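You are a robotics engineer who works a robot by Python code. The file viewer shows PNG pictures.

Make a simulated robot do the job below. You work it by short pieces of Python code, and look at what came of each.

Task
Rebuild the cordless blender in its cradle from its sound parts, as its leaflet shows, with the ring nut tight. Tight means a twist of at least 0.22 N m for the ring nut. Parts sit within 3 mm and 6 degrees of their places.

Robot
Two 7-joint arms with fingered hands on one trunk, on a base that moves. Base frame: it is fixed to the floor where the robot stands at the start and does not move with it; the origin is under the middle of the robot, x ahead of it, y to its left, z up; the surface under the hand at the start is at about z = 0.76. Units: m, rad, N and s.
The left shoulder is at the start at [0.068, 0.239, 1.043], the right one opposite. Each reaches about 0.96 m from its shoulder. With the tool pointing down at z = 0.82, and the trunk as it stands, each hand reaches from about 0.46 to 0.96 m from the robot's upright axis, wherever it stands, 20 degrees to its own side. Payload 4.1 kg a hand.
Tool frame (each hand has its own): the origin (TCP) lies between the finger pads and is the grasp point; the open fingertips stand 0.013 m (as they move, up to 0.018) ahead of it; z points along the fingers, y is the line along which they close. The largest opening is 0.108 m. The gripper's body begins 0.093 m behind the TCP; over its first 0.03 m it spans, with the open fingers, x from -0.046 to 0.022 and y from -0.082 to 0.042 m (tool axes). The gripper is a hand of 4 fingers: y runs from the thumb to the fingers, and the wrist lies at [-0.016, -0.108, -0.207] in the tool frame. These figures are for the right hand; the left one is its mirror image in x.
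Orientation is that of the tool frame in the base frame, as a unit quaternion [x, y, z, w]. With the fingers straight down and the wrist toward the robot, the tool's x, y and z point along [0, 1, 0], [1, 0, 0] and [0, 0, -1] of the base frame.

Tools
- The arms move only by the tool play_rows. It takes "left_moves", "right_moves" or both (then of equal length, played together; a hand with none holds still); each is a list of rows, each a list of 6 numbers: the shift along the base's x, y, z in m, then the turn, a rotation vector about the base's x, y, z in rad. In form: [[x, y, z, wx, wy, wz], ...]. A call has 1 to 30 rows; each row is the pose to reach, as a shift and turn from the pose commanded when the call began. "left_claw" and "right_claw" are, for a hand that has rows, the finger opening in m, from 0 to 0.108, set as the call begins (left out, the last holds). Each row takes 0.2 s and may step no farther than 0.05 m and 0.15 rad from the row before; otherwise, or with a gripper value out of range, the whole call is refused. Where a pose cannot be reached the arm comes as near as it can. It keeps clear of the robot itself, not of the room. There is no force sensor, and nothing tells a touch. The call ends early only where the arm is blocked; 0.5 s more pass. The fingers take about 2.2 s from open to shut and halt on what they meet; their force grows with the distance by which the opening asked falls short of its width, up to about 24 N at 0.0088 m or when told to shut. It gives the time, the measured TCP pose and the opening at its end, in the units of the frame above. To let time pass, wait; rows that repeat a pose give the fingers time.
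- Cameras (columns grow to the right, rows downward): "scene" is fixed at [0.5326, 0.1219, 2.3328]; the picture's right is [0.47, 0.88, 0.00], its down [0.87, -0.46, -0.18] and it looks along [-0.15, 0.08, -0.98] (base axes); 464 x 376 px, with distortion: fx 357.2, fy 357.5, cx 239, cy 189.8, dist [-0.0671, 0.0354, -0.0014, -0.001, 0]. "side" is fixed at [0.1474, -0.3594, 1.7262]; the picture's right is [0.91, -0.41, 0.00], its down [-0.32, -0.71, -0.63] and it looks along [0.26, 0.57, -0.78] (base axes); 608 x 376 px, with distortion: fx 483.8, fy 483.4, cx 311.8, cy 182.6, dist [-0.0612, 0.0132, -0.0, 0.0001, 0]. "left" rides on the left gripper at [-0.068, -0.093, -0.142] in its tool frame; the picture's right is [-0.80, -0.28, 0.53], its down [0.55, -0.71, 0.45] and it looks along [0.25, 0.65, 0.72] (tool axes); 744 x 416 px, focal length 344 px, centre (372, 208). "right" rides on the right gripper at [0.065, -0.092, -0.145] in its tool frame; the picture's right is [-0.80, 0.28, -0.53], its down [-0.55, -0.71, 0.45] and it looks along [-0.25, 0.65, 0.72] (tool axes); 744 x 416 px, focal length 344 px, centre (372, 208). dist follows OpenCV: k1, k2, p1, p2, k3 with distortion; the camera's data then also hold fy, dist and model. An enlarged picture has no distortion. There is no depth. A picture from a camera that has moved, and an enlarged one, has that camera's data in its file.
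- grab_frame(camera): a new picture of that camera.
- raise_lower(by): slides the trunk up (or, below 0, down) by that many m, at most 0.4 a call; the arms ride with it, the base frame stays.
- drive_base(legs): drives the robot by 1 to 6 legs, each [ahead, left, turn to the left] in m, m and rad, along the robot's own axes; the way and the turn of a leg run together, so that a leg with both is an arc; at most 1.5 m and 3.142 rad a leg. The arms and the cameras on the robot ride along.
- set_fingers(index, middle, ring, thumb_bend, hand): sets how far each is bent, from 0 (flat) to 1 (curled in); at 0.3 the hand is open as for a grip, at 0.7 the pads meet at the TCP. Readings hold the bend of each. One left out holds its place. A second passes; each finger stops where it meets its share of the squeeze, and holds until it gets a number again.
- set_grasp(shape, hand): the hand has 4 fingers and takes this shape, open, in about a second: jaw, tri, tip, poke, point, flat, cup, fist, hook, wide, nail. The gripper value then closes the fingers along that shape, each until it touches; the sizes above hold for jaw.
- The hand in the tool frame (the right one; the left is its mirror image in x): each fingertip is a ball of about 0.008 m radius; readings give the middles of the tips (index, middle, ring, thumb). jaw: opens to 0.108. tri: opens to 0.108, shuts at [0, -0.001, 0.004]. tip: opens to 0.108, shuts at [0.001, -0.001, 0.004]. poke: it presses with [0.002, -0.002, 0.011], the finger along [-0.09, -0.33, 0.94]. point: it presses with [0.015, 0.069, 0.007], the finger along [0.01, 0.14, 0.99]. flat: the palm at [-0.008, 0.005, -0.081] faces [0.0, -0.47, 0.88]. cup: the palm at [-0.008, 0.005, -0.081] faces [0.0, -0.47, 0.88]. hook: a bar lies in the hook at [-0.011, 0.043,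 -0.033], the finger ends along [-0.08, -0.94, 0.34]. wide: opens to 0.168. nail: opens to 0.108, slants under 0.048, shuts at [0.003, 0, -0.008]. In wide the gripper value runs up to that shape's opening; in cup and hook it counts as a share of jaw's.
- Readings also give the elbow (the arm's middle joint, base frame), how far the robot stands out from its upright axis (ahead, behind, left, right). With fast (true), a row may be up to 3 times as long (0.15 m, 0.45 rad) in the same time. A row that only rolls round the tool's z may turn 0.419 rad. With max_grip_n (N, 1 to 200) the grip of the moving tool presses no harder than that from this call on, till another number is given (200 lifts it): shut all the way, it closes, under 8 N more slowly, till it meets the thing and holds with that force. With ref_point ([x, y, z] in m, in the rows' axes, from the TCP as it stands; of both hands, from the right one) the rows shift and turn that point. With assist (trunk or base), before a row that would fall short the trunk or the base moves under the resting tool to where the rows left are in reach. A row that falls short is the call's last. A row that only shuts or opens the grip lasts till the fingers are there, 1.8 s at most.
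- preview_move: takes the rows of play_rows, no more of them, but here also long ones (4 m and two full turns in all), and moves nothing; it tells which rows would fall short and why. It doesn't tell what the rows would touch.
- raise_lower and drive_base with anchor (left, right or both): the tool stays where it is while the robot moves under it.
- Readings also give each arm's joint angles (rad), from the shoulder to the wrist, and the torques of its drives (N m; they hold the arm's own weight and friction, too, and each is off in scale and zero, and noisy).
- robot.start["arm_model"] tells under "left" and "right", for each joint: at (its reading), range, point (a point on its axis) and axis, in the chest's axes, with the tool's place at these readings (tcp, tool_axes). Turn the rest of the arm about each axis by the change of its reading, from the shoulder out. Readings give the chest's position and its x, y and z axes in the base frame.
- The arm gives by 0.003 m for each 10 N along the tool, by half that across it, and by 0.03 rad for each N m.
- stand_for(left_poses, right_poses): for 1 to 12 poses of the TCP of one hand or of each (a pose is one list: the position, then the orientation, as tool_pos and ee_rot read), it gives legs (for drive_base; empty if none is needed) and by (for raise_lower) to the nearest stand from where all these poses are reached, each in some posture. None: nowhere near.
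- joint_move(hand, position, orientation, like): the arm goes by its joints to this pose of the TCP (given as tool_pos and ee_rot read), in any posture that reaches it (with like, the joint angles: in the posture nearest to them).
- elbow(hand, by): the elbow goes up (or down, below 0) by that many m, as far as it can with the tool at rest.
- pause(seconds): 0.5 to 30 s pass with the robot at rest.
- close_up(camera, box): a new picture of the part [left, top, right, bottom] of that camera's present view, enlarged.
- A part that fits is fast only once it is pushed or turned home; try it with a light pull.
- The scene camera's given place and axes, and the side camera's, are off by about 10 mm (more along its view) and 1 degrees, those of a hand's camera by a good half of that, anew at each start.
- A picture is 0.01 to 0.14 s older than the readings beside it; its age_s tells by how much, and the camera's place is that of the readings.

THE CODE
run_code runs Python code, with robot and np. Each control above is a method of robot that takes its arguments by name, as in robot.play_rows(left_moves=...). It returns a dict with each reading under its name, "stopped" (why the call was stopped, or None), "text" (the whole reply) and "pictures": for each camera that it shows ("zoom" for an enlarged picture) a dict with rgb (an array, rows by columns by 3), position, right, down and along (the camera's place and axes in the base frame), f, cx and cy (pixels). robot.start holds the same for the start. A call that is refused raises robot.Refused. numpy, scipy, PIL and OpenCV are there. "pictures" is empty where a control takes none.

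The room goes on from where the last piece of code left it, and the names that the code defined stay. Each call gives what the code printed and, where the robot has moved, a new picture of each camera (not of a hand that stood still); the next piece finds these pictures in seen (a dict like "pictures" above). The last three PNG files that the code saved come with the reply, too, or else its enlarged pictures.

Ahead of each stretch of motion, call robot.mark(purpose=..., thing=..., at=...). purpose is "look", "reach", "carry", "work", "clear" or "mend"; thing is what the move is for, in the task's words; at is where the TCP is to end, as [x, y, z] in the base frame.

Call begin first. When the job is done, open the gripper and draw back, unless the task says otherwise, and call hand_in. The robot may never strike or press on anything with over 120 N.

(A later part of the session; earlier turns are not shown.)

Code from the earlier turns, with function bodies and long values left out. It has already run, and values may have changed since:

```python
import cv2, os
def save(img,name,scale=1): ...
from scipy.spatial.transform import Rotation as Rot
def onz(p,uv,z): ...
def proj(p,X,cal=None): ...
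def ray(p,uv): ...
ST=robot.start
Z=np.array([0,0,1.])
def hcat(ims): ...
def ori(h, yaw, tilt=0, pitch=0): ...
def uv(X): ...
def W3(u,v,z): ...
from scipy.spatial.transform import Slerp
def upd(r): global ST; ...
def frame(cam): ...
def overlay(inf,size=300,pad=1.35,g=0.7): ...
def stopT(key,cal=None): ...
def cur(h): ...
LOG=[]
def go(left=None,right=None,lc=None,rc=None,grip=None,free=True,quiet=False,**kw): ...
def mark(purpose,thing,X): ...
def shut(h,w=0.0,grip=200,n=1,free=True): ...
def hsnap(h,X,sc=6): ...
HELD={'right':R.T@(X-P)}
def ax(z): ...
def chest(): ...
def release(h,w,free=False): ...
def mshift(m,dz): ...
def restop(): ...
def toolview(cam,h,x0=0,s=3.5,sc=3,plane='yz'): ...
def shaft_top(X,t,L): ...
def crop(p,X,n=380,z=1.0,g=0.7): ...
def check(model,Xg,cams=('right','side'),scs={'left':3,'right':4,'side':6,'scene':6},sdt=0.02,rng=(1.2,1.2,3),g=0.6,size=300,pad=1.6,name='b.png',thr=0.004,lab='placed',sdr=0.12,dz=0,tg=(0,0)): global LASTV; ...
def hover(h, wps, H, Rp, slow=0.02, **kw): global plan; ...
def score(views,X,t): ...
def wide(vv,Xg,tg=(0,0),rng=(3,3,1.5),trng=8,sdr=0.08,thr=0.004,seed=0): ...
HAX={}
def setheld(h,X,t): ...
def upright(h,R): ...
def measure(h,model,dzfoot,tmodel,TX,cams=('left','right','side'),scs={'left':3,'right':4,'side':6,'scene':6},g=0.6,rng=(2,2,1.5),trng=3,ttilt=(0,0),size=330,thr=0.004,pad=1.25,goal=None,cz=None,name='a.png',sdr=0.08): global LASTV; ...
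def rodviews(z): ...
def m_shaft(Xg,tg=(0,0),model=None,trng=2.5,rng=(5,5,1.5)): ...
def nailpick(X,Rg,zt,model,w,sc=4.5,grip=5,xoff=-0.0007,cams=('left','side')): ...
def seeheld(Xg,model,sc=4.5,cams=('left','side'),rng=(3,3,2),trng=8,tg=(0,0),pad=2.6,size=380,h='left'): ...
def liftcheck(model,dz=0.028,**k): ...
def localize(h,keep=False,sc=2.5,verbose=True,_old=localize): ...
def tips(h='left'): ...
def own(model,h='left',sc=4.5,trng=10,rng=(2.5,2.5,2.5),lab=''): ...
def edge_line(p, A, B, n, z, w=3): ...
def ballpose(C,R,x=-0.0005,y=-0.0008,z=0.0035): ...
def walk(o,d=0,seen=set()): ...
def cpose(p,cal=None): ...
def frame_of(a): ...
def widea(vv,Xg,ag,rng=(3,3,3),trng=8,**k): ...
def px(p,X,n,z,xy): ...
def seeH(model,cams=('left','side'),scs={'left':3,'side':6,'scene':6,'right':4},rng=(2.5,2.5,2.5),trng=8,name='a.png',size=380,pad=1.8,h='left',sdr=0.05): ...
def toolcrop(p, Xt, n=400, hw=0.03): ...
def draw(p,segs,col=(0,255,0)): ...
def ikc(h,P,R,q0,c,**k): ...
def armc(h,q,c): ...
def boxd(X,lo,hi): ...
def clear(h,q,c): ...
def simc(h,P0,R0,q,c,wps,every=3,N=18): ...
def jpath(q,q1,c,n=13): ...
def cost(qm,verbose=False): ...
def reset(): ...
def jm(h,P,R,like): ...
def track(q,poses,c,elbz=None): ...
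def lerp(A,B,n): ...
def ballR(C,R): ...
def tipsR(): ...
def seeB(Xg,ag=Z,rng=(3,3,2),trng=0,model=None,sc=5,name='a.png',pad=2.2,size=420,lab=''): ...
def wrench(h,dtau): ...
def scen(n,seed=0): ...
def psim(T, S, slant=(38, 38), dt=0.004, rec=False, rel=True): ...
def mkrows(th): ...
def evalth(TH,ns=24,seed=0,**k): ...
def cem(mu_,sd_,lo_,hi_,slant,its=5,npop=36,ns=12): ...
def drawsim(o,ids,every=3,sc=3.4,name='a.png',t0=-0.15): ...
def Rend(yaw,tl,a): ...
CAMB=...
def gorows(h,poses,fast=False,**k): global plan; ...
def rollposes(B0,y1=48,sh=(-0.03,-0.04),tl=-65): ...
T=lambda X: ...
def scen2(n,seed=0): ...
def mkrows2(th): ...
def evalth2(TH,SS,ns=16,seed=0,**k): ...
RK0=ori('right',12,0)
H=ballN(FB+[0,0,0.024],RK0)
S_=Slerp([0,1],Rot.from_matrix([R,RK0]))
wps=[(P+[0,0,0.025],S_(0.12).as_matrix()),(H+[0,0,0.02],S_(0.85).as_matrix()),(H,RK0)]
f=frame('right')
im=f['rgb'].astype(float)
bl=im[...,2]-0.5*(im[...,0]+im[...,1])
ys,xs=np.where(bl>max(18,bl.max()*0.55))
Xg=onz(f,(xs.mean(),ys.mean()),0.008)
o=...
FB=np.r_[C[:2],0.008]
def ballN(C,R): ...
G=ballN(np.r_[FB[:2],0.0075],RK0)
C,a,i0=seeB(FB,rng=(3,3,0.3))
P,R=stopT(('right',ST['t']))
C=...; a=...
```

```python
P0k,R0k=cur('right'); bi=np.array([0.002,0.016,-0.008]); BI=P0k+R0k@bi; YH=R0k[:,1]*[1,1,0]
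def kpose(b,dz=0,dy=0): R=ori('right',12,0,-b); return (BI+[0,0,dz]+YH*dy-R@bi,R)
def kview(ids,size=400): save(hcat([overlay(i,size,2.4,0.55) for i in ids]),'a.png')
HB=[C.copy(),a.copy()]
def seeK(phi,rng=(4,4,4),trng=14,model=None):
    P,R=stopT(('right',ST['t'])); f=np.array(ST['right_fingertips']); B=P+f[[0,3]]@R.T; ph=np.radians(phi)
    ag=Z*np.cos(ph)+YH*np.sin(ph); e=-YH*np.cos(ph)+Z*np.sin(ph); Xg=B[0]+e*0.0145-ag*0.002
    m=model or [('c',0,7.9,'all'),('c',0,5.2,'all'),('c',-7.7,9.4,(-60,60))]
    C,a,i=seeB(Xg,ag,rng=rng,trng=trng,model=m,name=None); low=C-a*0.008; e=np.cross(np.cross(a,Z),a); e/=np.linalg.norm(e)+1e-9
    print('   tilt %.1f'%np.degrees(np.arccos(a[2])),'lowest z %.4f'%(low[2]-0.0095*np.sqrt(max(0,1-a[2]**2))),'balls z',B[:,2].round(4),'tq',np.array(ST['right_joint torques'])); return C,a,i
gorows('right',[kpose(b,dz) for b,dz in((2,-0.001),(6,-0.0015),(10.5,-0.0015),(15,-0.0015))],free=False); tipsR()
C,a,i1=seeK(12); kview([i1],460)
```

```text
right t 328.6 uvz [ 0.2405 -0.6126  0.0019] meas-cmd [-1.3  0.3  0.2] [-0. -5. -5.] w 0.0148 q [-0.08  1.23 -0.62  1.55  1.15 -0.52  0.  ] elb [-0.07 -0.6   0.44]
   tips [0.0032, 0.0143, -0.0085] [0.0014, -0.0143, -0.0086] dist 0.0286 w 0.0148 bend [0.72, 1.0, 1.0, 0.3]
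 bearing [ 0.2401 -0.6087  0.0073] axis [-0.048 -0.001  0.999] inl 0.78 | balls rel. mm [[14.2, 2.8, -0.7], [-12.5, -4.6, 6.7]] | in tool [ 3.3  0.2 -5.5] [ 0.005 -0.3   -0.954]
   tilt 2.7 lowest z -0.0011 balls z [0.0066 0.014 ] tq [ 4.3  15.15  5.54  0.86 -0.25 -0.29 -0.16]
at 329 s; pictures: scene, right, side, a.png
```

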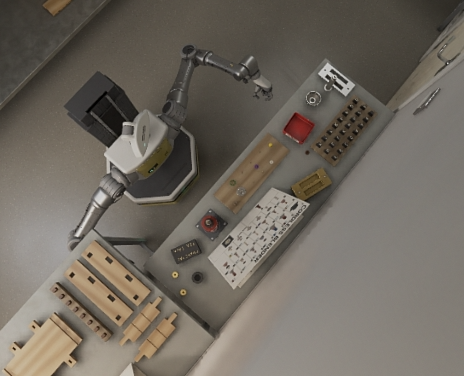

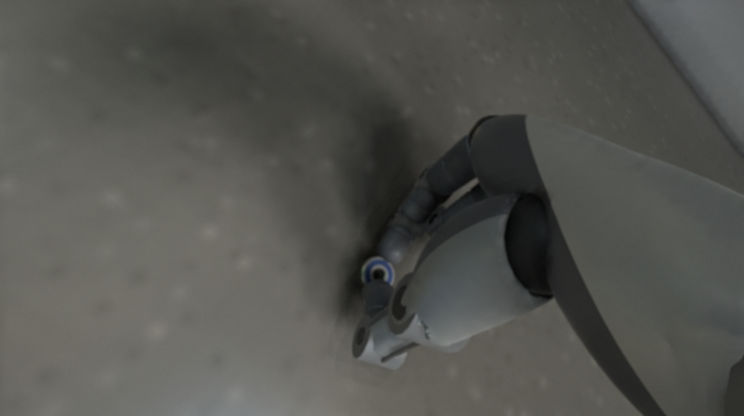

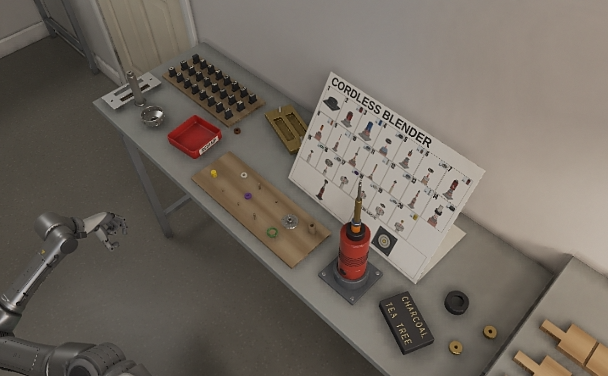

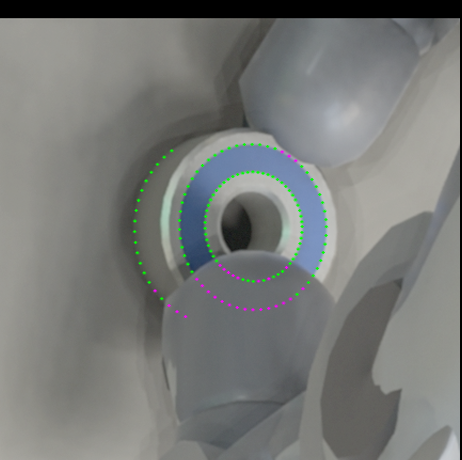

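```python
FB=np.r_[C[:2],0.008]
release('right',0.026); RN0=ori('right',16,13,-1.5)
C,a,i0=seeB(FB,rng=(3,3,0.3),name=None); FB=np.r_[C[:2],0.008]
P,R=cur('right'); G=ballN(np.r_[FB[:2],0.0075],RN0)
go(right=[(G+[0,0,0.006],RN0),(G,RN0),(G-[0,0,0.0028],RN0)],vmax=0.01,wmax=0.08,v1=0.002,rnd=0.004,acc=0.005,free=False,nmin=6)
print(np.array(LOG[-3][4]),np.array(LOG[-1][4])); tipsR(); C,a,i0=seeB(FB,rng=(4,4,0.3),name=None)
P,R=stopT(('right',ST['t'])); print('balls z',(P+np.array(ST['right_fingertips'])@R.T)[[0,3],2]); kview([i0],460)
```

```text
right t 330.1 uvz [ 0.2405 -0.6126  0.0019] meas-cmd [-2.2  0.4  0.3] [ 0. -4. -3.] w 0.0265 q [-0.08  1.23 -0.62  1.55  1.15 -0.52 -0.  ] elb [-0.08 -0.6   0.45]
 bearing [ 0.2391 -0.6086  0.007 ] axis [ 0. -0.  1.] inl 0.96 | balls rel. mm [[18.2, 2.3, -0.5], [-18.0, -7.0, 9.0]] | in tool [ 3.4  0.2 -5.1] [-0.002 -0.256 -0.967]
right t 331.8 uvz [ 0.2396 -0.6084 -0.004 ] meas-cmd [0.2 1.7 2.9] [ 1. -4. -1.] w 0.027 q [-0.11  1.14 -0.39  1.3   1.99 -0.61 -0.88] elb [-0.08 -0.59  0.42]
[ 6.14 14.95  6.87  1.58 -0.38  0.96 -0.18] [ 2.68 15.8   4.89 -0.78 -0.5   0.26 -0.3 ]
   tips [0.0016, 0.0188, -0.0091] [-0.0004, -0.0212, -0.0085] dist 0.0400 w 0.027 bend [0.7, 0.94, 0.96, 0.3]
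 bearing [ 0.239  -0.608   0.0076] axis [0. 0. 1.] inl 0.88 | balls rel. mm [[19.2, 6.1, 0.1], [-18.7, -6.6, -0.0]] | in tool [ 0.9 -1.4 -8.7] [ 0.224 -0.022 -0.974]
balls z [0.0077 0.0076]
at 332 s; pictures: scene, right, side, a.png
```

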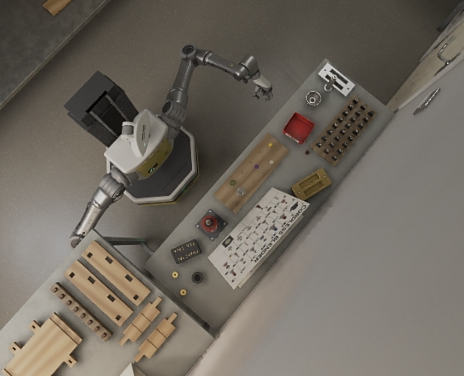

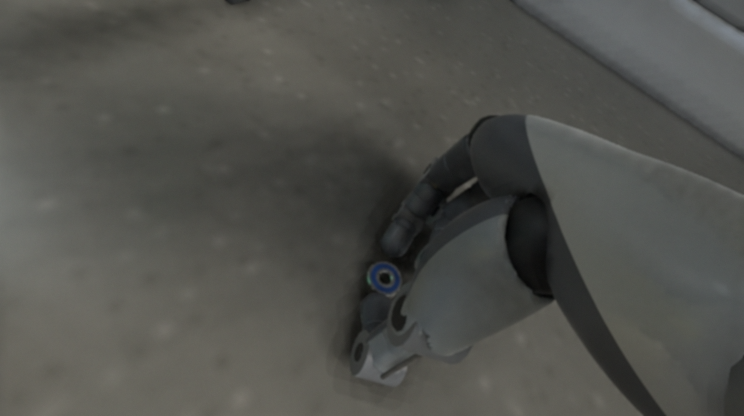

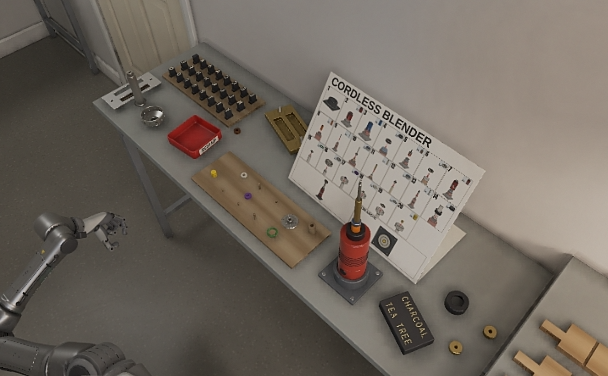

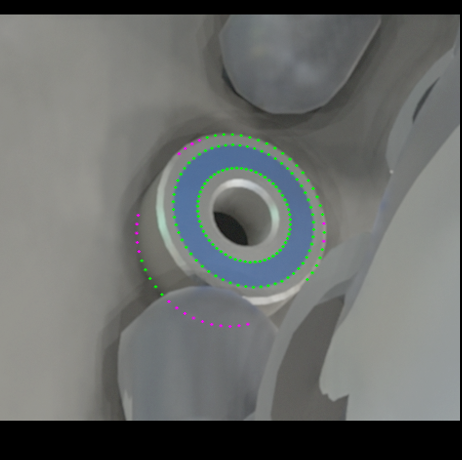

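```python
shut('right',0.0,grip=5,n=4,free=False); tipsR(); C,a,i0=seeB(C,rng=(4,4,0.3),trng=3,name=None)
P,R=stopT(('right',ST['t'])); HELD['right']=R.T@(C-P); HAX['right']=R.T@a
def seeBH(rng=(3,3,3),trng=14,lab=''):
    P,R=stopT(('right',ST['t'])); C,a,i=seeB(P+R@HELD['right'],R@HAX['right'],rng=rng,trng=trng,name=None,lab=lab); HELD['right']=R.T@(C-P); HAX['right']=R.T@a; return C,a,i
P,R=cur('right')
gorows('right',[(P+[0,0,dz],R) for dz in(0.0012,0.0026,0.004,0.0055,0.007)],free=False); tipsR(); C,a,i1=seeBH(); kview([i0,i1],420)
```

```text
right t 333.1 uvz [ 0.2396 -0.6084 -0.004 ] meas-cmd [1.4 0.9 2.7] [ 1. -7. -0.] w 0.0164 q [-0.11  1.14 -0.39  1.3   1.99 -0.61 -0.88] elb [-0.08 -0.59  0.42]
   tips [0.0016, 0.0171, -0.0081] [0.0011, -0.0129, -0.0086] dist 0.0300 w 0.0164 bend [0.71, 0.95, 0.96, 0.3]
 bearing [ 0.2448 -0.6066  0.007 ] axis [-0.008  0.002  1.   ] inl 0.75 | balls rel. mm [[13.0, 3.6, -0.4], [-15.7, -5.2, 0.6]] | in tool [ 1.7  3.6 -8.2] [ 0.226 -0.027 -0.974]
right t 334.6 uvz [ 0.2396 -0.6084  0.003 ] meas-cmd [-1.5  0.7 -1.6] [-4. -1. -1.] w 0.0139 q [-0.12  1.16 -0.39  1.32  1.98 -0.61 -0.86] elb [-0.08 -0.59  0.43]
   tips [0.0016, 0.0171, -0.0081] [0.0014, -0.0145, -0.0094] dist 0.0316 w 0.0139 bend [0.71, 0.98, 0.99, 0.29]
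 bearing [ 0.2406 -0.607   0.0077] axis [-0.08  -0.018  0.997] inl 0.68 | balls rel. mm [[14.2, 3.9, 1.4], [-16.0, -5.2, 3.5]] | in tool [ 1.3  2.4 -6.3] [ 0.225 -0.11  -0.968]
at 335 s; pictures: scene, right, side, a.png
```

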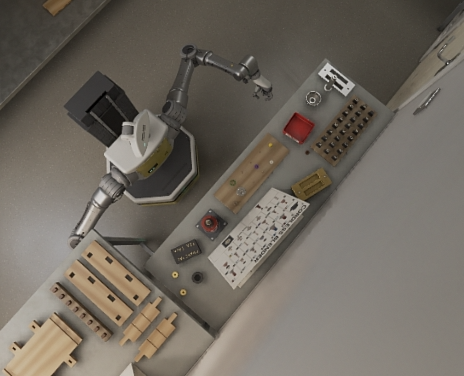

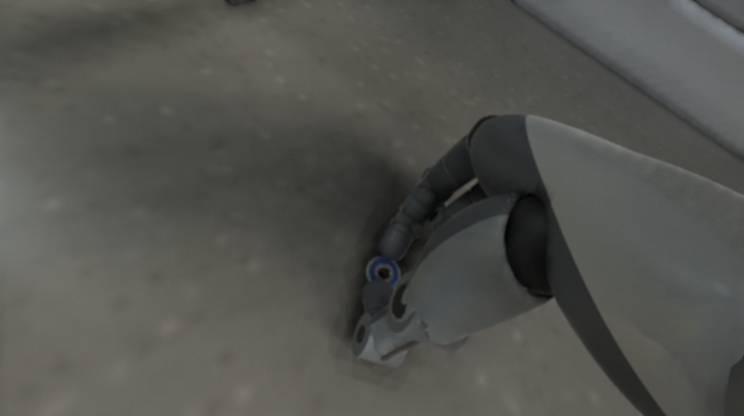

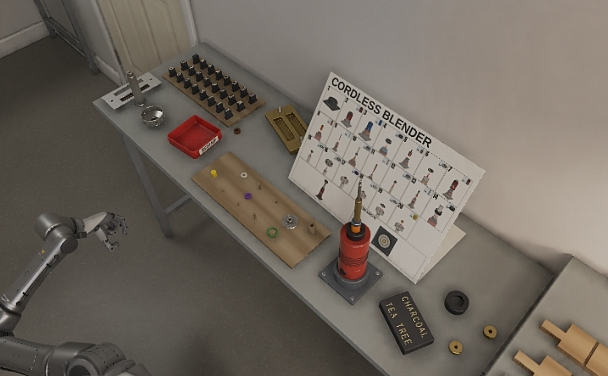

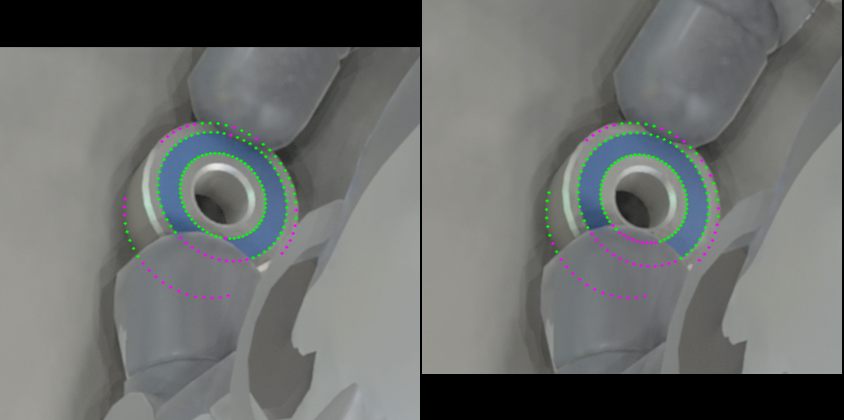

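```python
P0k,R0k=cur('right'); bt=np.array([0.0014,-0.0145,-0.0094]); BT=P0k+R0k@bt; YH=ori('right',16)[:,1]
def kpose(b,dz=0,dy=0,tl=13): R=ori('right',16,tl,b); return (BT+[0,0,dz]+YH*dy-R@bt,R)
def seeK(phi,rng=(4,4,4),trng=14,model=None,Xg=None):
    P,R=stopT(('right',ST['t'])); f=np.array(ST['right_fingertips']); B=P+f[[0,3]]@R.T; ph=np.radians(phi)
    ag=Z*np.cos(ph)-YH*np.sin(ph); e=YH*np.cos(ph)+Z*np.sin(ph); Xg=B[0]-e*0.0148+ag*0.001 if Xg is None else Xg
    m=model or [('c',0,7.9,'all'),('c',0,5.2,'all'),('c',-7.7,9.4,(-60,60))]
    C,a,i=seeB(Xg,ag,rng=rng,trng=trng,model=m,name=None); low=C-a*0.008
    print('   tilt %.1f'%np.degrees(np.arccos(a[2])),'lowest z %.4f'%(low[2]-0.0095*np.sqrt(max(0,1-a[2]**2))),'balls z',B[:,2].round(4),'tq',np.array(ST['right_joint torques'])); return C,a,i
o=track(np.array(ST['right_joint angles']),[kpose(b) for b in(5,12,20,30)],chest()[0]); print([(round(float(x[0]),3),round(float(x[1]),2),x[2]) for x in o])
gorows('right',[kpose(b,dz) for b,dz in((2,0),(6,0),(10,0),(13,0))],free=False); tipsR()
C,a,i1=seeK(22); kview([i1],460)
```

```text
[(0.0, 0.8, 0.17), (0.0, 0.73, 0.175), (0.0, 0.66, 0.175), (0.0, 0.58, 0.176)]
right t 335.9 uvz [ 0.2416 -0.6078  0.0069] meas-cmd [-1.9  1.1  0.4] [-5. -2. -1.] w 0.0115 q [-0.22  1.   -0.09  1.23  2.16 -0.74 -1.25] elb [-0.12 -0.57  0.39]
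   tips [0.0019, 0.0147, -0.0082] [0.0018, -0.0131, -0.0084] dist 0.0278 w 0.0115 bend [0.71, 0.97, 0.99, 0.29]
 bearing [ 0.2397 -0.6066  0.0127] axis [-0.505 -0.101  0.857] inl 0.65 | balls rel. mm [[11.9, 3.4, 6.1], [-14.1, -4.3, 0.0]] | in tool [ 1.3  1.3 -5.1] [ 0.249 -0.308 -0.918]
   tilt 31.0 lowest z 0.0010 balls z [0.0188 0.0127] tq [ 3.86 15.56  7.84  2.56  0.29 -0.2  -0.09]
at 336 s; pictures: scene, right, side, a.png
```

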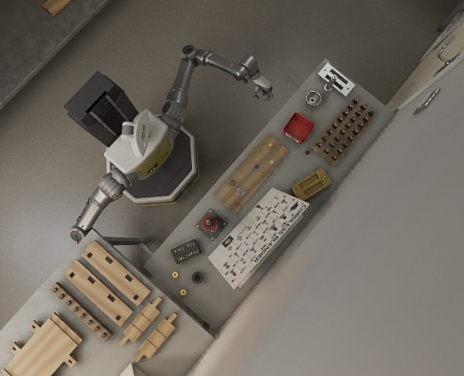

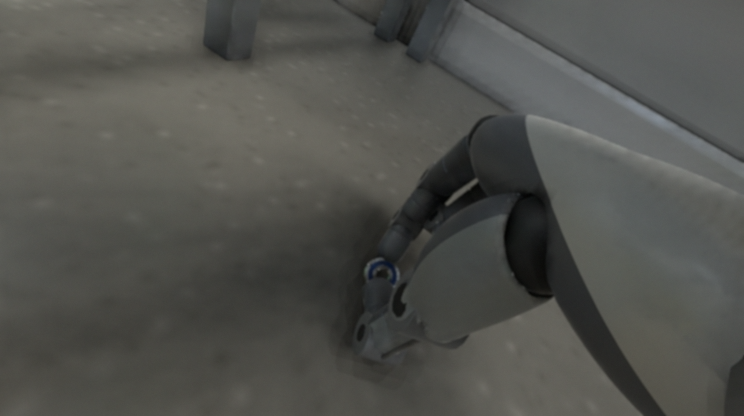

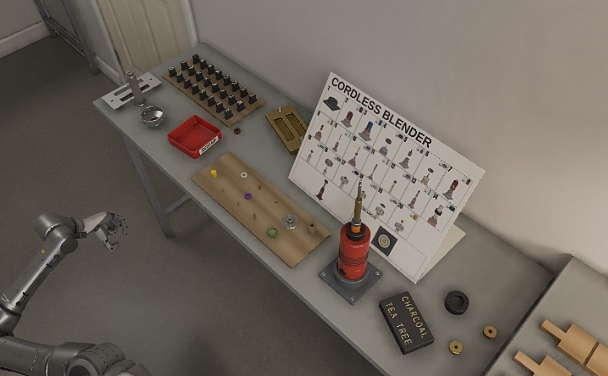

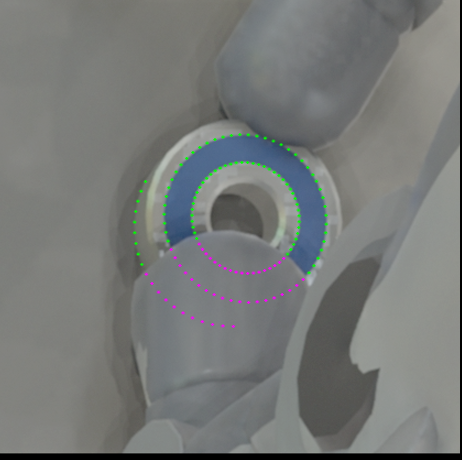

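```python
gorows('right',[kpose(b,dz,dy) for b,dz,dy in((16,0,-0.0005),(19.5,0,-0.0015),(22.5,0,-0.0025),(24.5,0,-0.003))],free=False); tipsR()
C,a,i1=seeK(50,trng=20); kview([i1],460)
```

```text
right t 337.0 uvz [ 0.2395 -0.6084  0.0102] meas-cmd [-0.   1.1 -0.6] [-6. -2.  0.] w 0.0114 q [-0.23  0.87  0.12  1.09  2.27 -0.92 -1.52] elb [-0.13 -0.54  0.35]
   tips [0.0019, 0.0147, -0.0082] [0.0018, -0.0131, -0.0084] dist 0.0278 w 0.0114 bend [0.72, 0.97, 0.99, 0.29]
 bearing [ 0.2401 -0.6074  0.0138] axis [-0.815 -0.127  0.566] inl 0.66 | balls rel. mm [[8.9, 2.9, 9.6], [-15.4, -4.3, -1.7]] | in tool [ 0.5  2.2 -3.5] [ 0.289 -0.511 -0.809]
   tilt 55.5 lowest z 0.0014 balls z [0.0234 0.0121] tq [ 3.37 15.4   6.32  4.68  0.55 -0.36 -0.15]
at 337 s; pictures: scene, right, side, a.png
```

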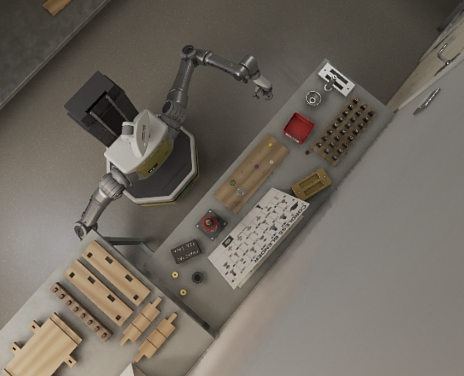

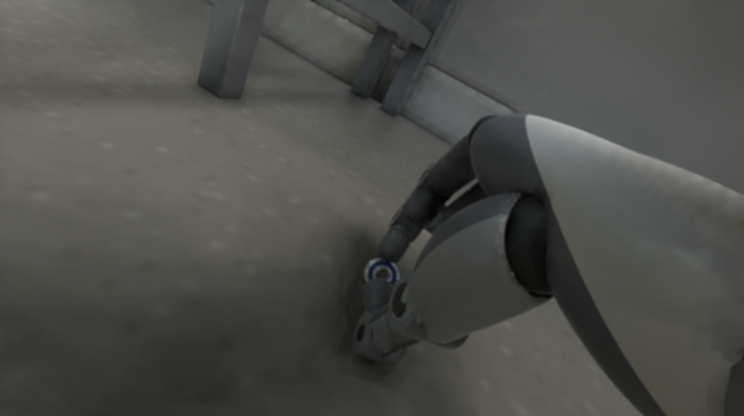

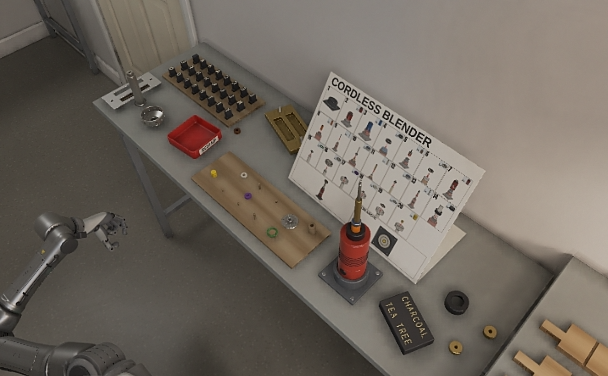

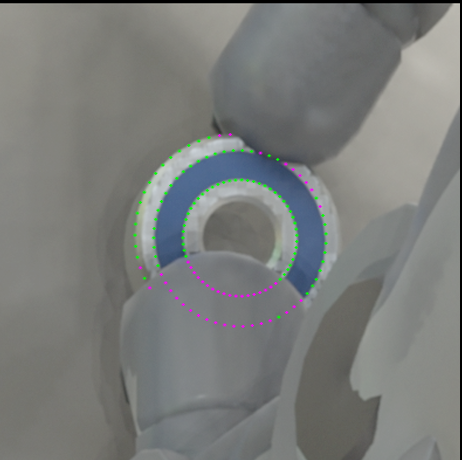

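```python
def stretch(im,lo=2,hi=99.5):
    im=im.astype(float); a,b=np.percentile(im,[lo,hi]); return (np.clip((im-a)/(b-a),0,1)**0.8*255).astype(np.uint8)
def avgsnap(X,n=4,sc=6):
    ps=[hsnap('right',X,sc) for _ in range(n)]; p=dict(ps[0]); p['rgb']=np.mean([q['rgb'] for q in ps],0).round().astype(np.uint8); return p
def drawB(p,C,a,n=520,z=2.0):
    im=stretch(crop(p,C,n,z,1.0)); u=proj(p,C)[0]; Q=frame_of(a); an=np.linspace(0,2*np.pi,48)
    im2=im.copy()
    for zz,r,col in((-0.5,3.35,(0,255,0)),(-7.5,3.35,(255,0,0)),(-0.7,9.5,(0,255,0)),(-7.3,9.5,(255,0,0)),(0,7.9,(0,255,255))):
        X=C+a*zz*1e-3+r*1e-3*(np.cos(an)[:,None]*Q[:,0]+np.sin(an)[:,None]*Q[:,1])
        for x in (proj(p,X)-u)*z+n/2: cv2.circle(im2,(int(x[0]),int(x[1])),1,col,-1)
    return np.hstack([im,im2])
p=avgsnap(C); save(drawB(p,C,a),'a.png')
```

```text
at 337 s; pictures: a.png
```

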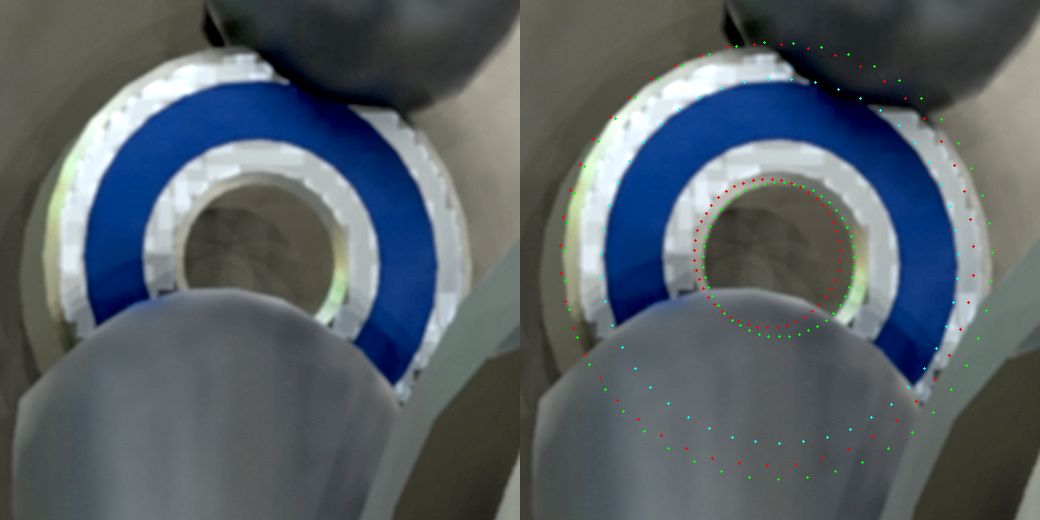

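```python
def axis_from(p,C,dxy,z=2.0,L=0.0072):
    o,_=cpose(p); u=proj(p,C-0*a)[0]; _,d=ray(p,u+np.array(dxy)/z); w=o-C; b=w@d; s=-b+np.sqrt(b*b-(w@w-L*L)); return (C-(o+s*d))/L
def state(C,a):
    P,R=stopT(('right',ST['t'])); B=P+np.array(ST['right_fingertips'])[[0,3]]@R.T; e=Z-a*a[2]; e/=np.linalg.norm(e); l=np.cross(e,a)
    print('tilt %.1f'%np.degrees(np.arccos(a[2])),'axis',uv(a).round(2),'in tool',(R.T@a).round(2),'lowest %.1f'%(1e3*(C[2]-0.008*a[2]-0.0095*np.sqrt(1-a[2]**2))),'tips (radial,axial,side)',(np.c_[(B-C)@e,(B-C)@a,(B-C)@l]*1e3).round(1).tolist())
a2=axis_from(p,C,(-37,26)); mF=[('c',0,7.9,'all'),('c',0,5.2,'all')]
C2,a3,inf=widea([(p,mF)],C,a2,rng=(1,1,3),trng=0,sdr=0.01); a2=axis_from(p,C2,(-37,26)); state(C2,a2); save(drawB(p,C2,a2),'a.png'); C,a=C2,a2
```

```text
tilt 41.0 axis [-0.64 -0.14  0.75] in tool [ 0.25 -0.29 -0.93] lowest 2.9 tips (radial,axial,side) [[13.9, -1.1, -0.6], [-12.7, 7.0, 1.1]]
at 337 s; pictures: a.png
```

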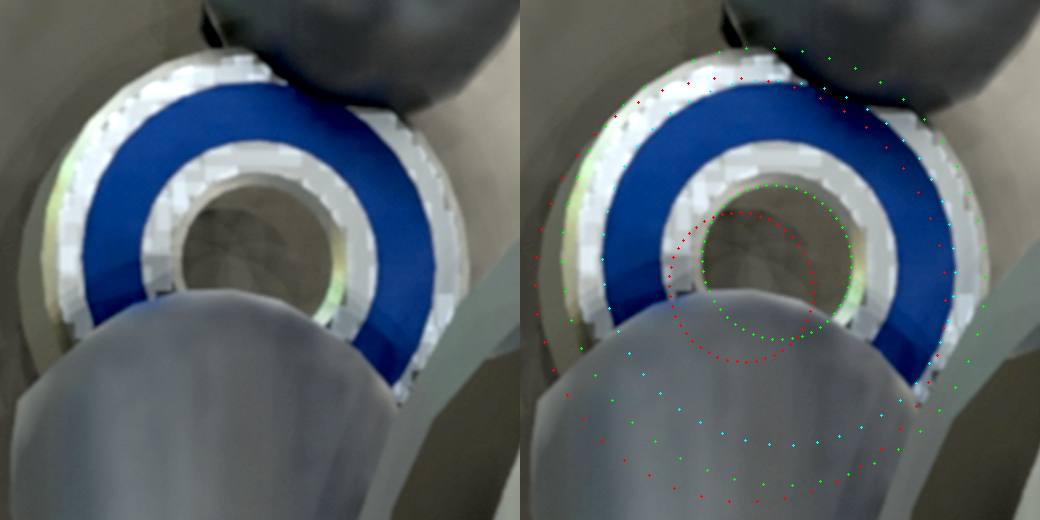

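```python
P,R=stopT(('right',ST['t'])); HELD['right']=R.T@(C-P); HAX['right']=R.T@a; hc=HELD['right']-0.004*HAX['right']; B0=P+R@hc; print('centre',uv(B0),hc*1e3)
KN=np.array([[0.002+s*0.011,-0.033+0.009*np.cos(t_),-0.014+0.009*np.sin(t_)] for s in(-1,1) for t_ in np.linspace(0,2*np.pi,12)]+[[0.002+s*0.010,0.028+0.0085*np.cos(t_),-0.021+0.0085*np.sin(t_)] for s in(-1,1) for t_ in np.linspace(0,2*np.pi,12)])
def roll2(y1,sh,tl=-63,pt=0,N=11):
    R0_=cur('right')[1]; R1_=ori('right',y1,tl,pt); S=Slerp([0,1],Rot.from_matrix([R0_,R1_])); out=[]; ds=np.minimum(1,np.minimum(np.arange(1,N+1)/2.2,np.arange(N,0,-1)/2.2)); ss=np.cumsum(ds)/ds.sum()
    for s in ss:
        R_=S(s).as_matrix(); z=B0[2]+(0.0135-B0[2])*s+0.005*np.sin(np.pi*s)**0.6; out.append((np.r_[(B0+W3(*sh,0)*s)[:2],z]-R_@hc,R_))
    return out
for y1,sh in((45,(-0.02,-0.03)),(35,(-0.04,-0.05)),(25,(-0.05,-0.07)),(16,(-0.06,-0.09))):
    RP=roll2(y1,sh); o=track(np.array(ST['right_joint angles']),RP,chest()[0]); P1,R1=RP[-1]
    print(y1,sh,'e%.3f m%.2f cl%.3f'%(max(x[0] for x in o),min(x[1] for x in o),min(x[2] for x in o)),o[-1][3].round(1),uv(o[-1][4][1]).round(2),'cam %.3f'%min((P+CAMB@R.T)[:,2].min() for P,R in RP),'knuckle',np.array([(P+KN@R.T)[:,2].min() for P,R in RP]).round(3),'tilt %.0f'%np.degrees(np.arccos((R1@HAX['right'])[2])),'step %.2f'%max(Rot.from_matrix(b[1]@a_[1].T).magnitude() for a_,b in zip(RP[:-1],RP[1:])))
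```

```text
centre [ 0.2408 -0.6069  0.0121] [ 0.3397  2.2303 -1.6396]
45 (-0.02, -0.03) e0.001 m0.45 cl0.119 [-0.5  0.5  0.4  1.6  1.8 -0.4 -2.5] [-0.23 -0.42  0.28] cam 0.006 knuckle [0.    0.004 0.004 0.004 0.004 0.004 0.005 0.005 0.005 0.005 0.004] tilt 79 step 0.14
35 (-0.04, -0.05) e0.001 m0.63 cl0.091 [-0.5  0.9 -0.2  1.6  1.7  0.4 -2.1] [-0.22 -0.53  0.37] cam 0.006 knuckle [0.001 0.004 0.005 0.005 0.005 0.006 0.006 0.006 0.005 0.005 0.004] tilt 79 step 0.14
25 (-0.05, -0.07) e0.001 m0.63 cl0.081 [-0.4  1.  -0.5  1.6  2.1  0.7 -2.1] [-0.18 -0.57  0.4 ] cam 0.006 knuckle [0.001 0.005 0.006 0.006 0.007 0.007 0.007 0.006 0.006 0.005 0.004] tilt 79 step 0.14
16 (-0.06, -0.09) e0.001 m0.53 cl0.074 [-0.3  1.1 -0.6  1.6  2.3  0.8 -2.1] [-0.15 -0.58  0.41] cam 0.006 knuckle [0.001 0.005 0.007 0.007 0.008 0.008 0.008 0.007 0.006 0.005 0.004] tilt 79 step 0.14
at 337 s; pictures: none, as the robot has not moved
```

```python
RP=roll2(46,(-0.04,-0.05),tl=-62,N=12); P0,R0=cur('right'); rows=[np.r_[P-P0,Rot.from_matrix(R@R0.T).as_rotvec()].round(5).tolist() for P,R in RP]
tx=robot.preview_move(right_moves=rows)['text'].split('\n')[0]; print(tx)
if tx.startswith('every'):
    mark('mend','second bearing',RP[-1][0]); gorows('right',RP); tipsR()
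    P,R=stopT(('right',ST['t'])); Xg=P+R@HELD['right']; ag=R@HAX['right']; p=hsnap('right',Xg,6)
    C,a,inf=widea([(p,mF)],Xg,ag,rng=(2,2,2),trng=0,sdr=0.01); print(inf[0]['frac'],(R.T@(C-P)-HELD['right'])*1e3); state(C,a); save(drawB(p,C,a),'a.png')
```

```text
every row is in reach
right t 339.7 uvz [ 0.1991 -0.658   0.0134] meas-cmd [-1.4  1.7  0.4] [-3. -2. -2.] w 0.0101 q [-0.49  0.5   0.4   1.54  1.9  -0.45 -2.64] elb [-0.24 -0.43  0.29]
   tips [0.0019, 0.0147, -0.0082] [0.0019, -0.0116, -0.0078] dist 0.0263 w 0.0101 bend [0.72, 0.97, 0.99, 0.28]
0.6779661016949152 [-0.3231 -0.1094  0.3914]
tilt 77.8 axis [-0.87  0.45  0.21] in tool [ 0.25 -0.29 -0.93] lowest 3.9 tips (radial,axial,side) [[0.9, -0.7, -14.1], [-0.8, 6.5, 11.2]]
at 340 s; pictures: scene, right, side, a.png
```

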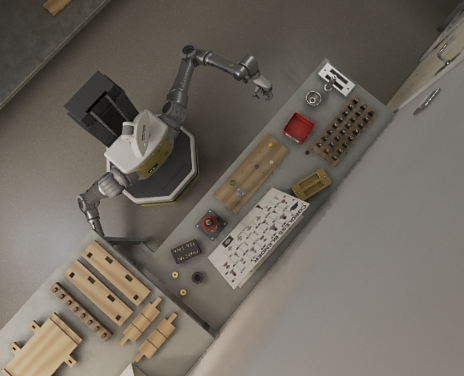

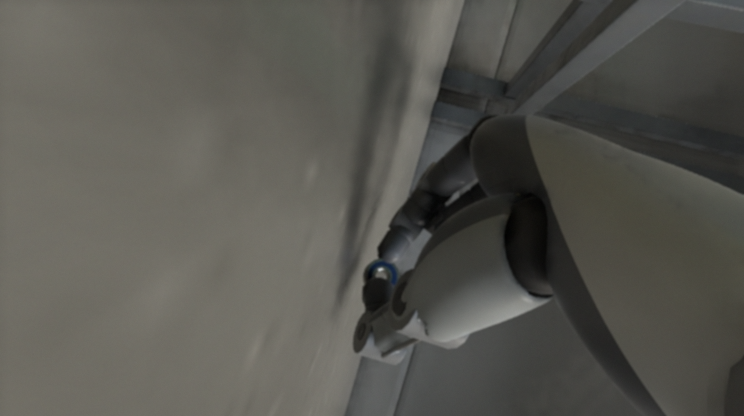

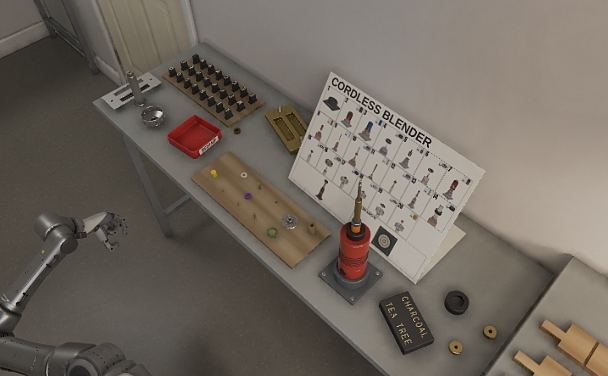

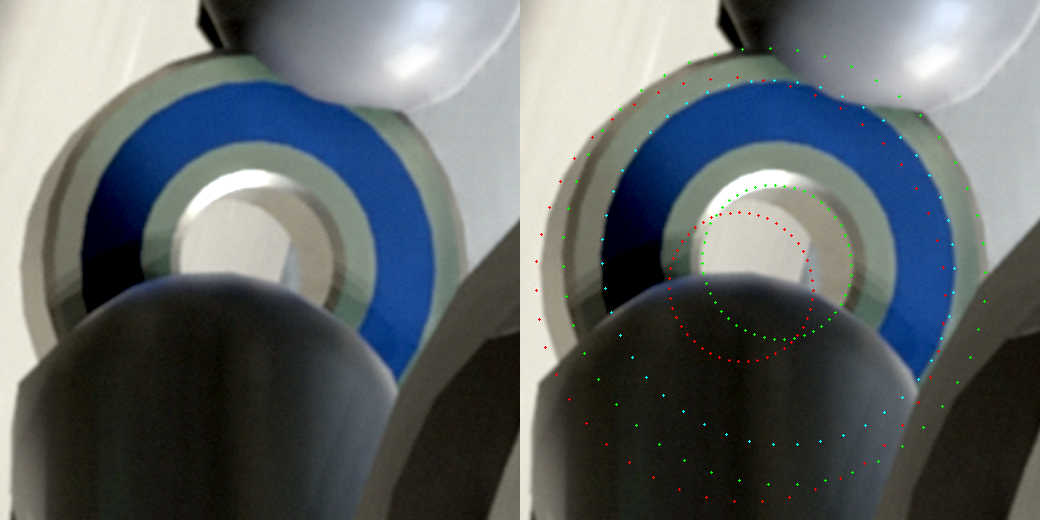

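```python
P,R=cur('right')
r1=robot.play_rows(right_moves=[[0,0,-0.002,0,0,0],[0,0,-0.0038,0,0,0],[0,0,-0.0044,0,0,0]])
r2=robot.play_rows(right_moves=[[0,0,0,0,0,0]],right_claw=0.034)
print(r1['t'],r1['right_width'],r1['right_fingertips'],np.array(r1['right_tool_pos'])-P); upd(r2); reset(); tipsR()
p=hsnap('right',C-[0,0,0.004],4); save(crop(p,C-[0,0,0.004],416,1.2,0.6),'a.png')
```

```text
340.6 0.0109 [[0.0019, 0.0147, -0.0082], [-0.0091, -0.0039, -0.0582], [-0.0277, -0.0063, -0.0659], [0.0019, -0.0116, -0.0078]] [ 0.0022 -0.0017 -0.0031]
   tips [0.0003, 0.0247, -0.0084] [-0.0002, -0.0248, -0.0077] dist 0.0495 w 0.0331 bend [0.64, 0.93, 0.95, 0.27]
at 342 s; pictures: scene, right, side, a.png
```

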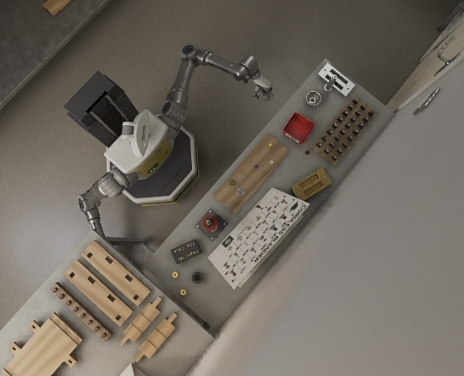

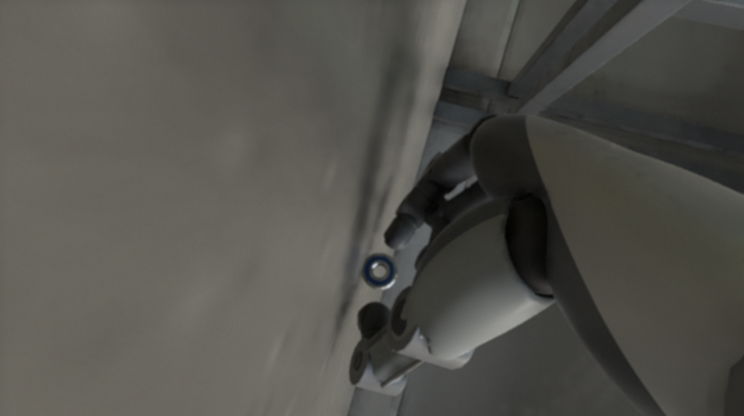

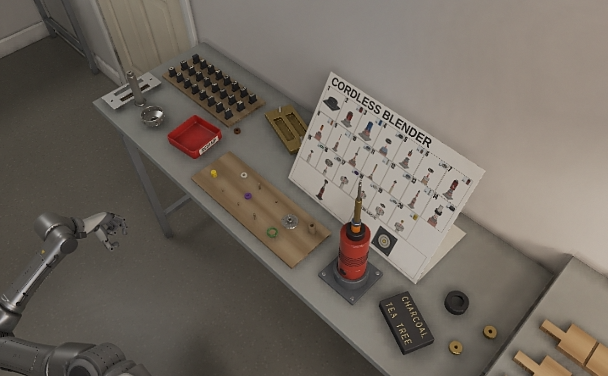

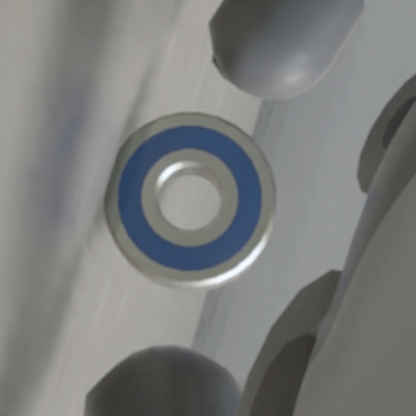

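```python
Xg=C-[0,0,0.004]; p=avgsnap(Xg,3); o,_=cpose(p); ag=(o-Xg)*[1,1,0]; ag/=np.linalg.norm(ag)
mSt=[('c',0,7.9,'all'),('c',0,5.2,'all'),('c',-7.4,3.35,'all')]
C,a,inf=widea([(p,mSt)],Xg,ag,rng=(4,4,4),trng=12,sdr=0.02); print(uv(C),uv(a),inf[0]['frac'],inf[0]['dr'],'cam',uv(o)); state(C,a); save(drawB(p,C,a,480,1.8),'a.png')
```

```text
[ 0.1951 -0.6531  0.0086] [-0.9668  0.2511  0.0476] 0.9548022598870056 [-0.05  0.03  0.08] cam [ 0.0189 -0.6109  0.0177]
tilt 87.3 axis [-0.97  0.25  0.05] in tool [ 0.36 -0.49 -0.79] lowest -1.2 tips (radial,axial,side) [[5.1, -11.5, -19.8], [4.1, 12.2, 23.7]]
at 342 s; pictures: a.png
```

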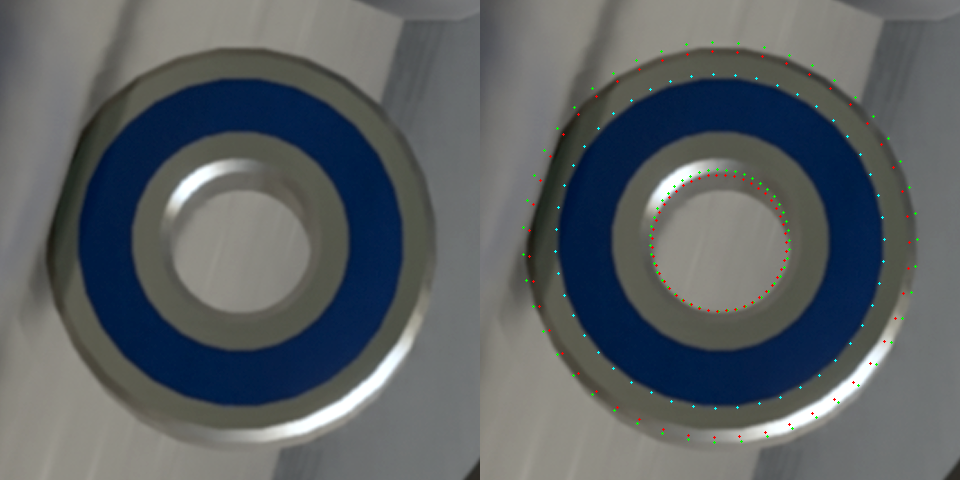

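```python
a2=axis_from(p,C,(0,15),z=1.8); print(uv(a2)); a2[2]=0; a2/=np.linalg.norm(a2); SB=C-0.004*a2; SB[2]=0.0088; SBA=a2
az=np.degrees(np.arctan2(uv(a2)[1],uv(a2)[0])); print('centre',uv(SB),'axis az',az); yawB=az-90
q=np.array(ST['right_joint angles']); print(q)
for tl in(-60,-50,-40,-30):
    R_=ori('right',yawB,tl); o=track(q,lerp(cur('right'),(ballR(SB,R_),R_),5),chest()[0]); print(tl,'e%.3f m%.2f cl%.3f'%o[-1][:3],o[-1][3].round(2),uv(o[-1][4][1]).round(2),'cam %.3f'%(ballR(SB,R_)+CAMB@R_.T)[:,2].min())
    P0,R0=cur('right'); rows=[np.r_[P-P0,Rot.from_matrix(R@R0.T).as_rotvec()].round(5).tolist() for P,R in lerp(cur('right'),(ballR(SB,R_),R_),5)]; print('   ',robot.preview_move(right_moves=rows)['text'].split('\n')[0])
for zc in(1.0,1.14):
  c=chest()[0].copy(); c[2]=zc
  for yaw in(0,20,40):
    for tl in(30,45):
        qq,e,m=ikc('right',ax(1.105),ori('right',yaw,tl),np.array([1.0,0.7,-0.5,2.0,1.3,-1.2,0.3]),c,w0=0.3); cl,a_=clear('right',qq,c); print(zc,yaw,tl,'e%.3f m%.2f'%(e,m),qq.round(1),cl['top'],uv(a_[1]).round(2))
```

```text
[-0.9447  0.3272  0.0201]
centre [ 0.1989 -0.6544  0.0088] axis az 160.89587053006557
[-0.476  0.497  0.41   1.517  1.901 -0.468 -2.656]
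-60 e0.000 m0.11 cl0.196 [-0.37  0.6   0.52  1.25  1.97 -1.06 -2.89] [-0.19 -0.47  0.3 ] cam 0.012
    every row is in reach
-50 e0.000 m0.35 cl0.196 [-0.39  0.7   0.39  1.32  1.93 -0.98 -2.65] [-0.19 -0.5   0.32] cam 0.041
    every row is in reach
-40 e0.000 m0.58 cl0.196 [-0.39  0.81  0.27  1.35  1.89 -0.95 -2.42] [-0.18 -0.52  0.35] cam 0.069
    every row is in reach
-30 e0.000 m0.78 cl0.195 [-0.34  0.91  0.16  1.33  1.86 -0.98 -2.23] [-0.16 -0.55  0.37] cam 0.092
    every row is in reach
1.0 0 30 e0.000 m0.38 [ 1.4  1.  -0.6  2.1  1.4 -1.6  1.6] 0.163 [ 0.25 -0.46  1.07]
1.0 0 45 e0.000 m0.32 [ 1.2  0.9 -0.4  2.2  1.3 -1.5  1.7] 0.112 [ 0.25 -0.47  1.  ]
1.0 20 30 e0.000 m0.52 [ 1.4  1.  -0.5  2.   1.6 -1.5  1.2] 0.155 [ 0.25 -0.46  1.06]
1.0 20 45 e0.000 m0.51 [ 1.2  0.9 -0.4  2.   1.6 -1.3  1.2] 0.117 [ 0.24 -0.47  1.01]
1.0 40 30 e0.000 m0.52 [ 1.4  0.9 -0.5  1.8  1.8 -1.5  0.8] 0.153 [ 0.27 -0.44  1.05]
1.0 40 45 e0.000 m0.57 [ 1.3  0.9 -0.4  1.8  1.9 -1.4  0.8] 0.12 [ 0.26 -0.44  1.01]
1.14 0 30 e0.000 m0.21 [ 1.1  0.8 -0.5  2.3  1.1 -1.6  1.6] 0.182 [ 0.24 -0.46  1.07]
1.14 0 45 e0.000 m0.18 [ 0.9  0.7 -0.4  2.3  1.  -1.5  1.6] 0.106 [ 0.22 -0.45  1.  ]
1.14 20 30 e0.000 m0.34 [ 1.1  0.9 -0.5  2.2  1.3 -1.4  1.2] 0.191 [ 0.24 -0.47  1.08]
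1.14 20 45 e0.000 m0.36 [ 0.9  0.9 -0.4  2.2  1.4 -1.3  1.2] 0.143 [ 0.22 -0.48  1.03]
1.14 40 30 e0.000 m0.52 [ 1.1  0.9 -0.5  2.   1.6 -1.4  0.7] 0.202 [ 0.24 -0.46  1.09]
1.14 40 45 e0.000 m0.60 [ 1.   0.8 -0.4  1.9  1.8 -1.3  0.7] 0.166 [ 0.24 -0.46  1.06]
at 342 s; pictures: scene, side
```

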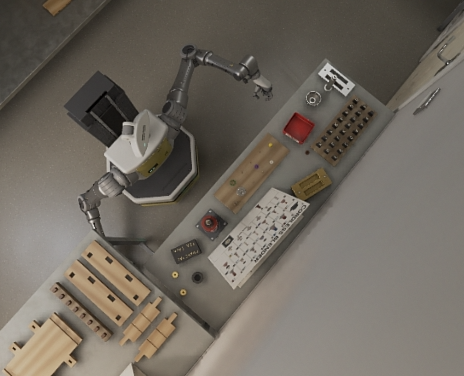

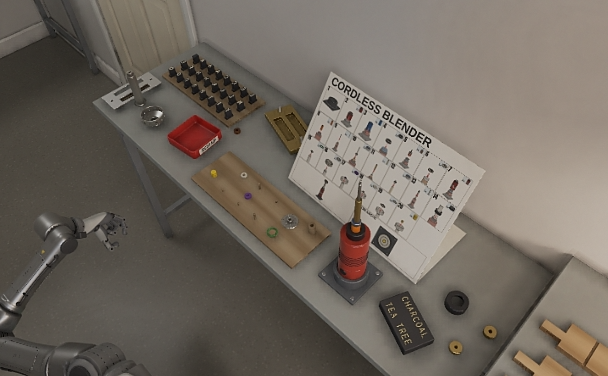

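```python
RB=ori('right',yawB,-52); P,R=cur('right')
H=ballR(SB+SBA*0.018+[0,0,0.02],RB)
go(right=[(P+SBA*0.004+[0,0,0.010],Slerp([0,1],Rot.from_matrix([R,RB]))(0.3).as_matrix()),(H,RB)],vmax=0.02,wmax=0.1,rnd=0.01)
upd(robot.set_grasp(shape='tip',hand='right')); restop()
def seeS(Cg,ag,trng=6,rng=(3,3,3),name='a.png',model=None):
    p=avgsnap(Cg,2); m=model or [('c',0,7.9,'all'),('c',0,5.2,'all'),('c',-7.4,3.35,'all'),('c',-7.3,9.45,(-60,60))]
    C,a,inf=widea([(p,m)],Cg,ag,rng=rng,trng=trng,sdr=0.02); P,R=stopT(('right',ST['t'])); print('t',ST['t'],'face',uv(C),'inl %.2f'%inf[0]['frac'],'in tool',(R.T@(C-P)*1e3).round(2)); state(C,a)
    if name: save(drawB(p,C,a,440,1.6),name)
    return C,a,p
C,a,p=seeS(SB+0.004*SBA,SBA)
```

```text
right t 343.7 uvz [ 0.179  -0.6474  0.0306] meas-cmd [-0.9 -0.8 -0.9] [-2. -2.  2.] w 0.0334 q [-0.48  0.72  0.39  1.4   2.02 -0.94 -2.69] elb [-0.22 -0.5   0.34]
t 344.6 face [ 0.1955 -0.6533  0.0087] inl 0.84 in tool [ 6.46 -0.17 27.32]
tilt 90.6 axis [-0.94  0.35 -0.01] in tool [ 0.62  0.02 -0.78] lowest -0.7 tips (radial,axial,side) [[20.2, 15.5, -59.6], [26.4, 10.7, 60.3]]
at 345 s; pictures: scene, right, side, a.png
```

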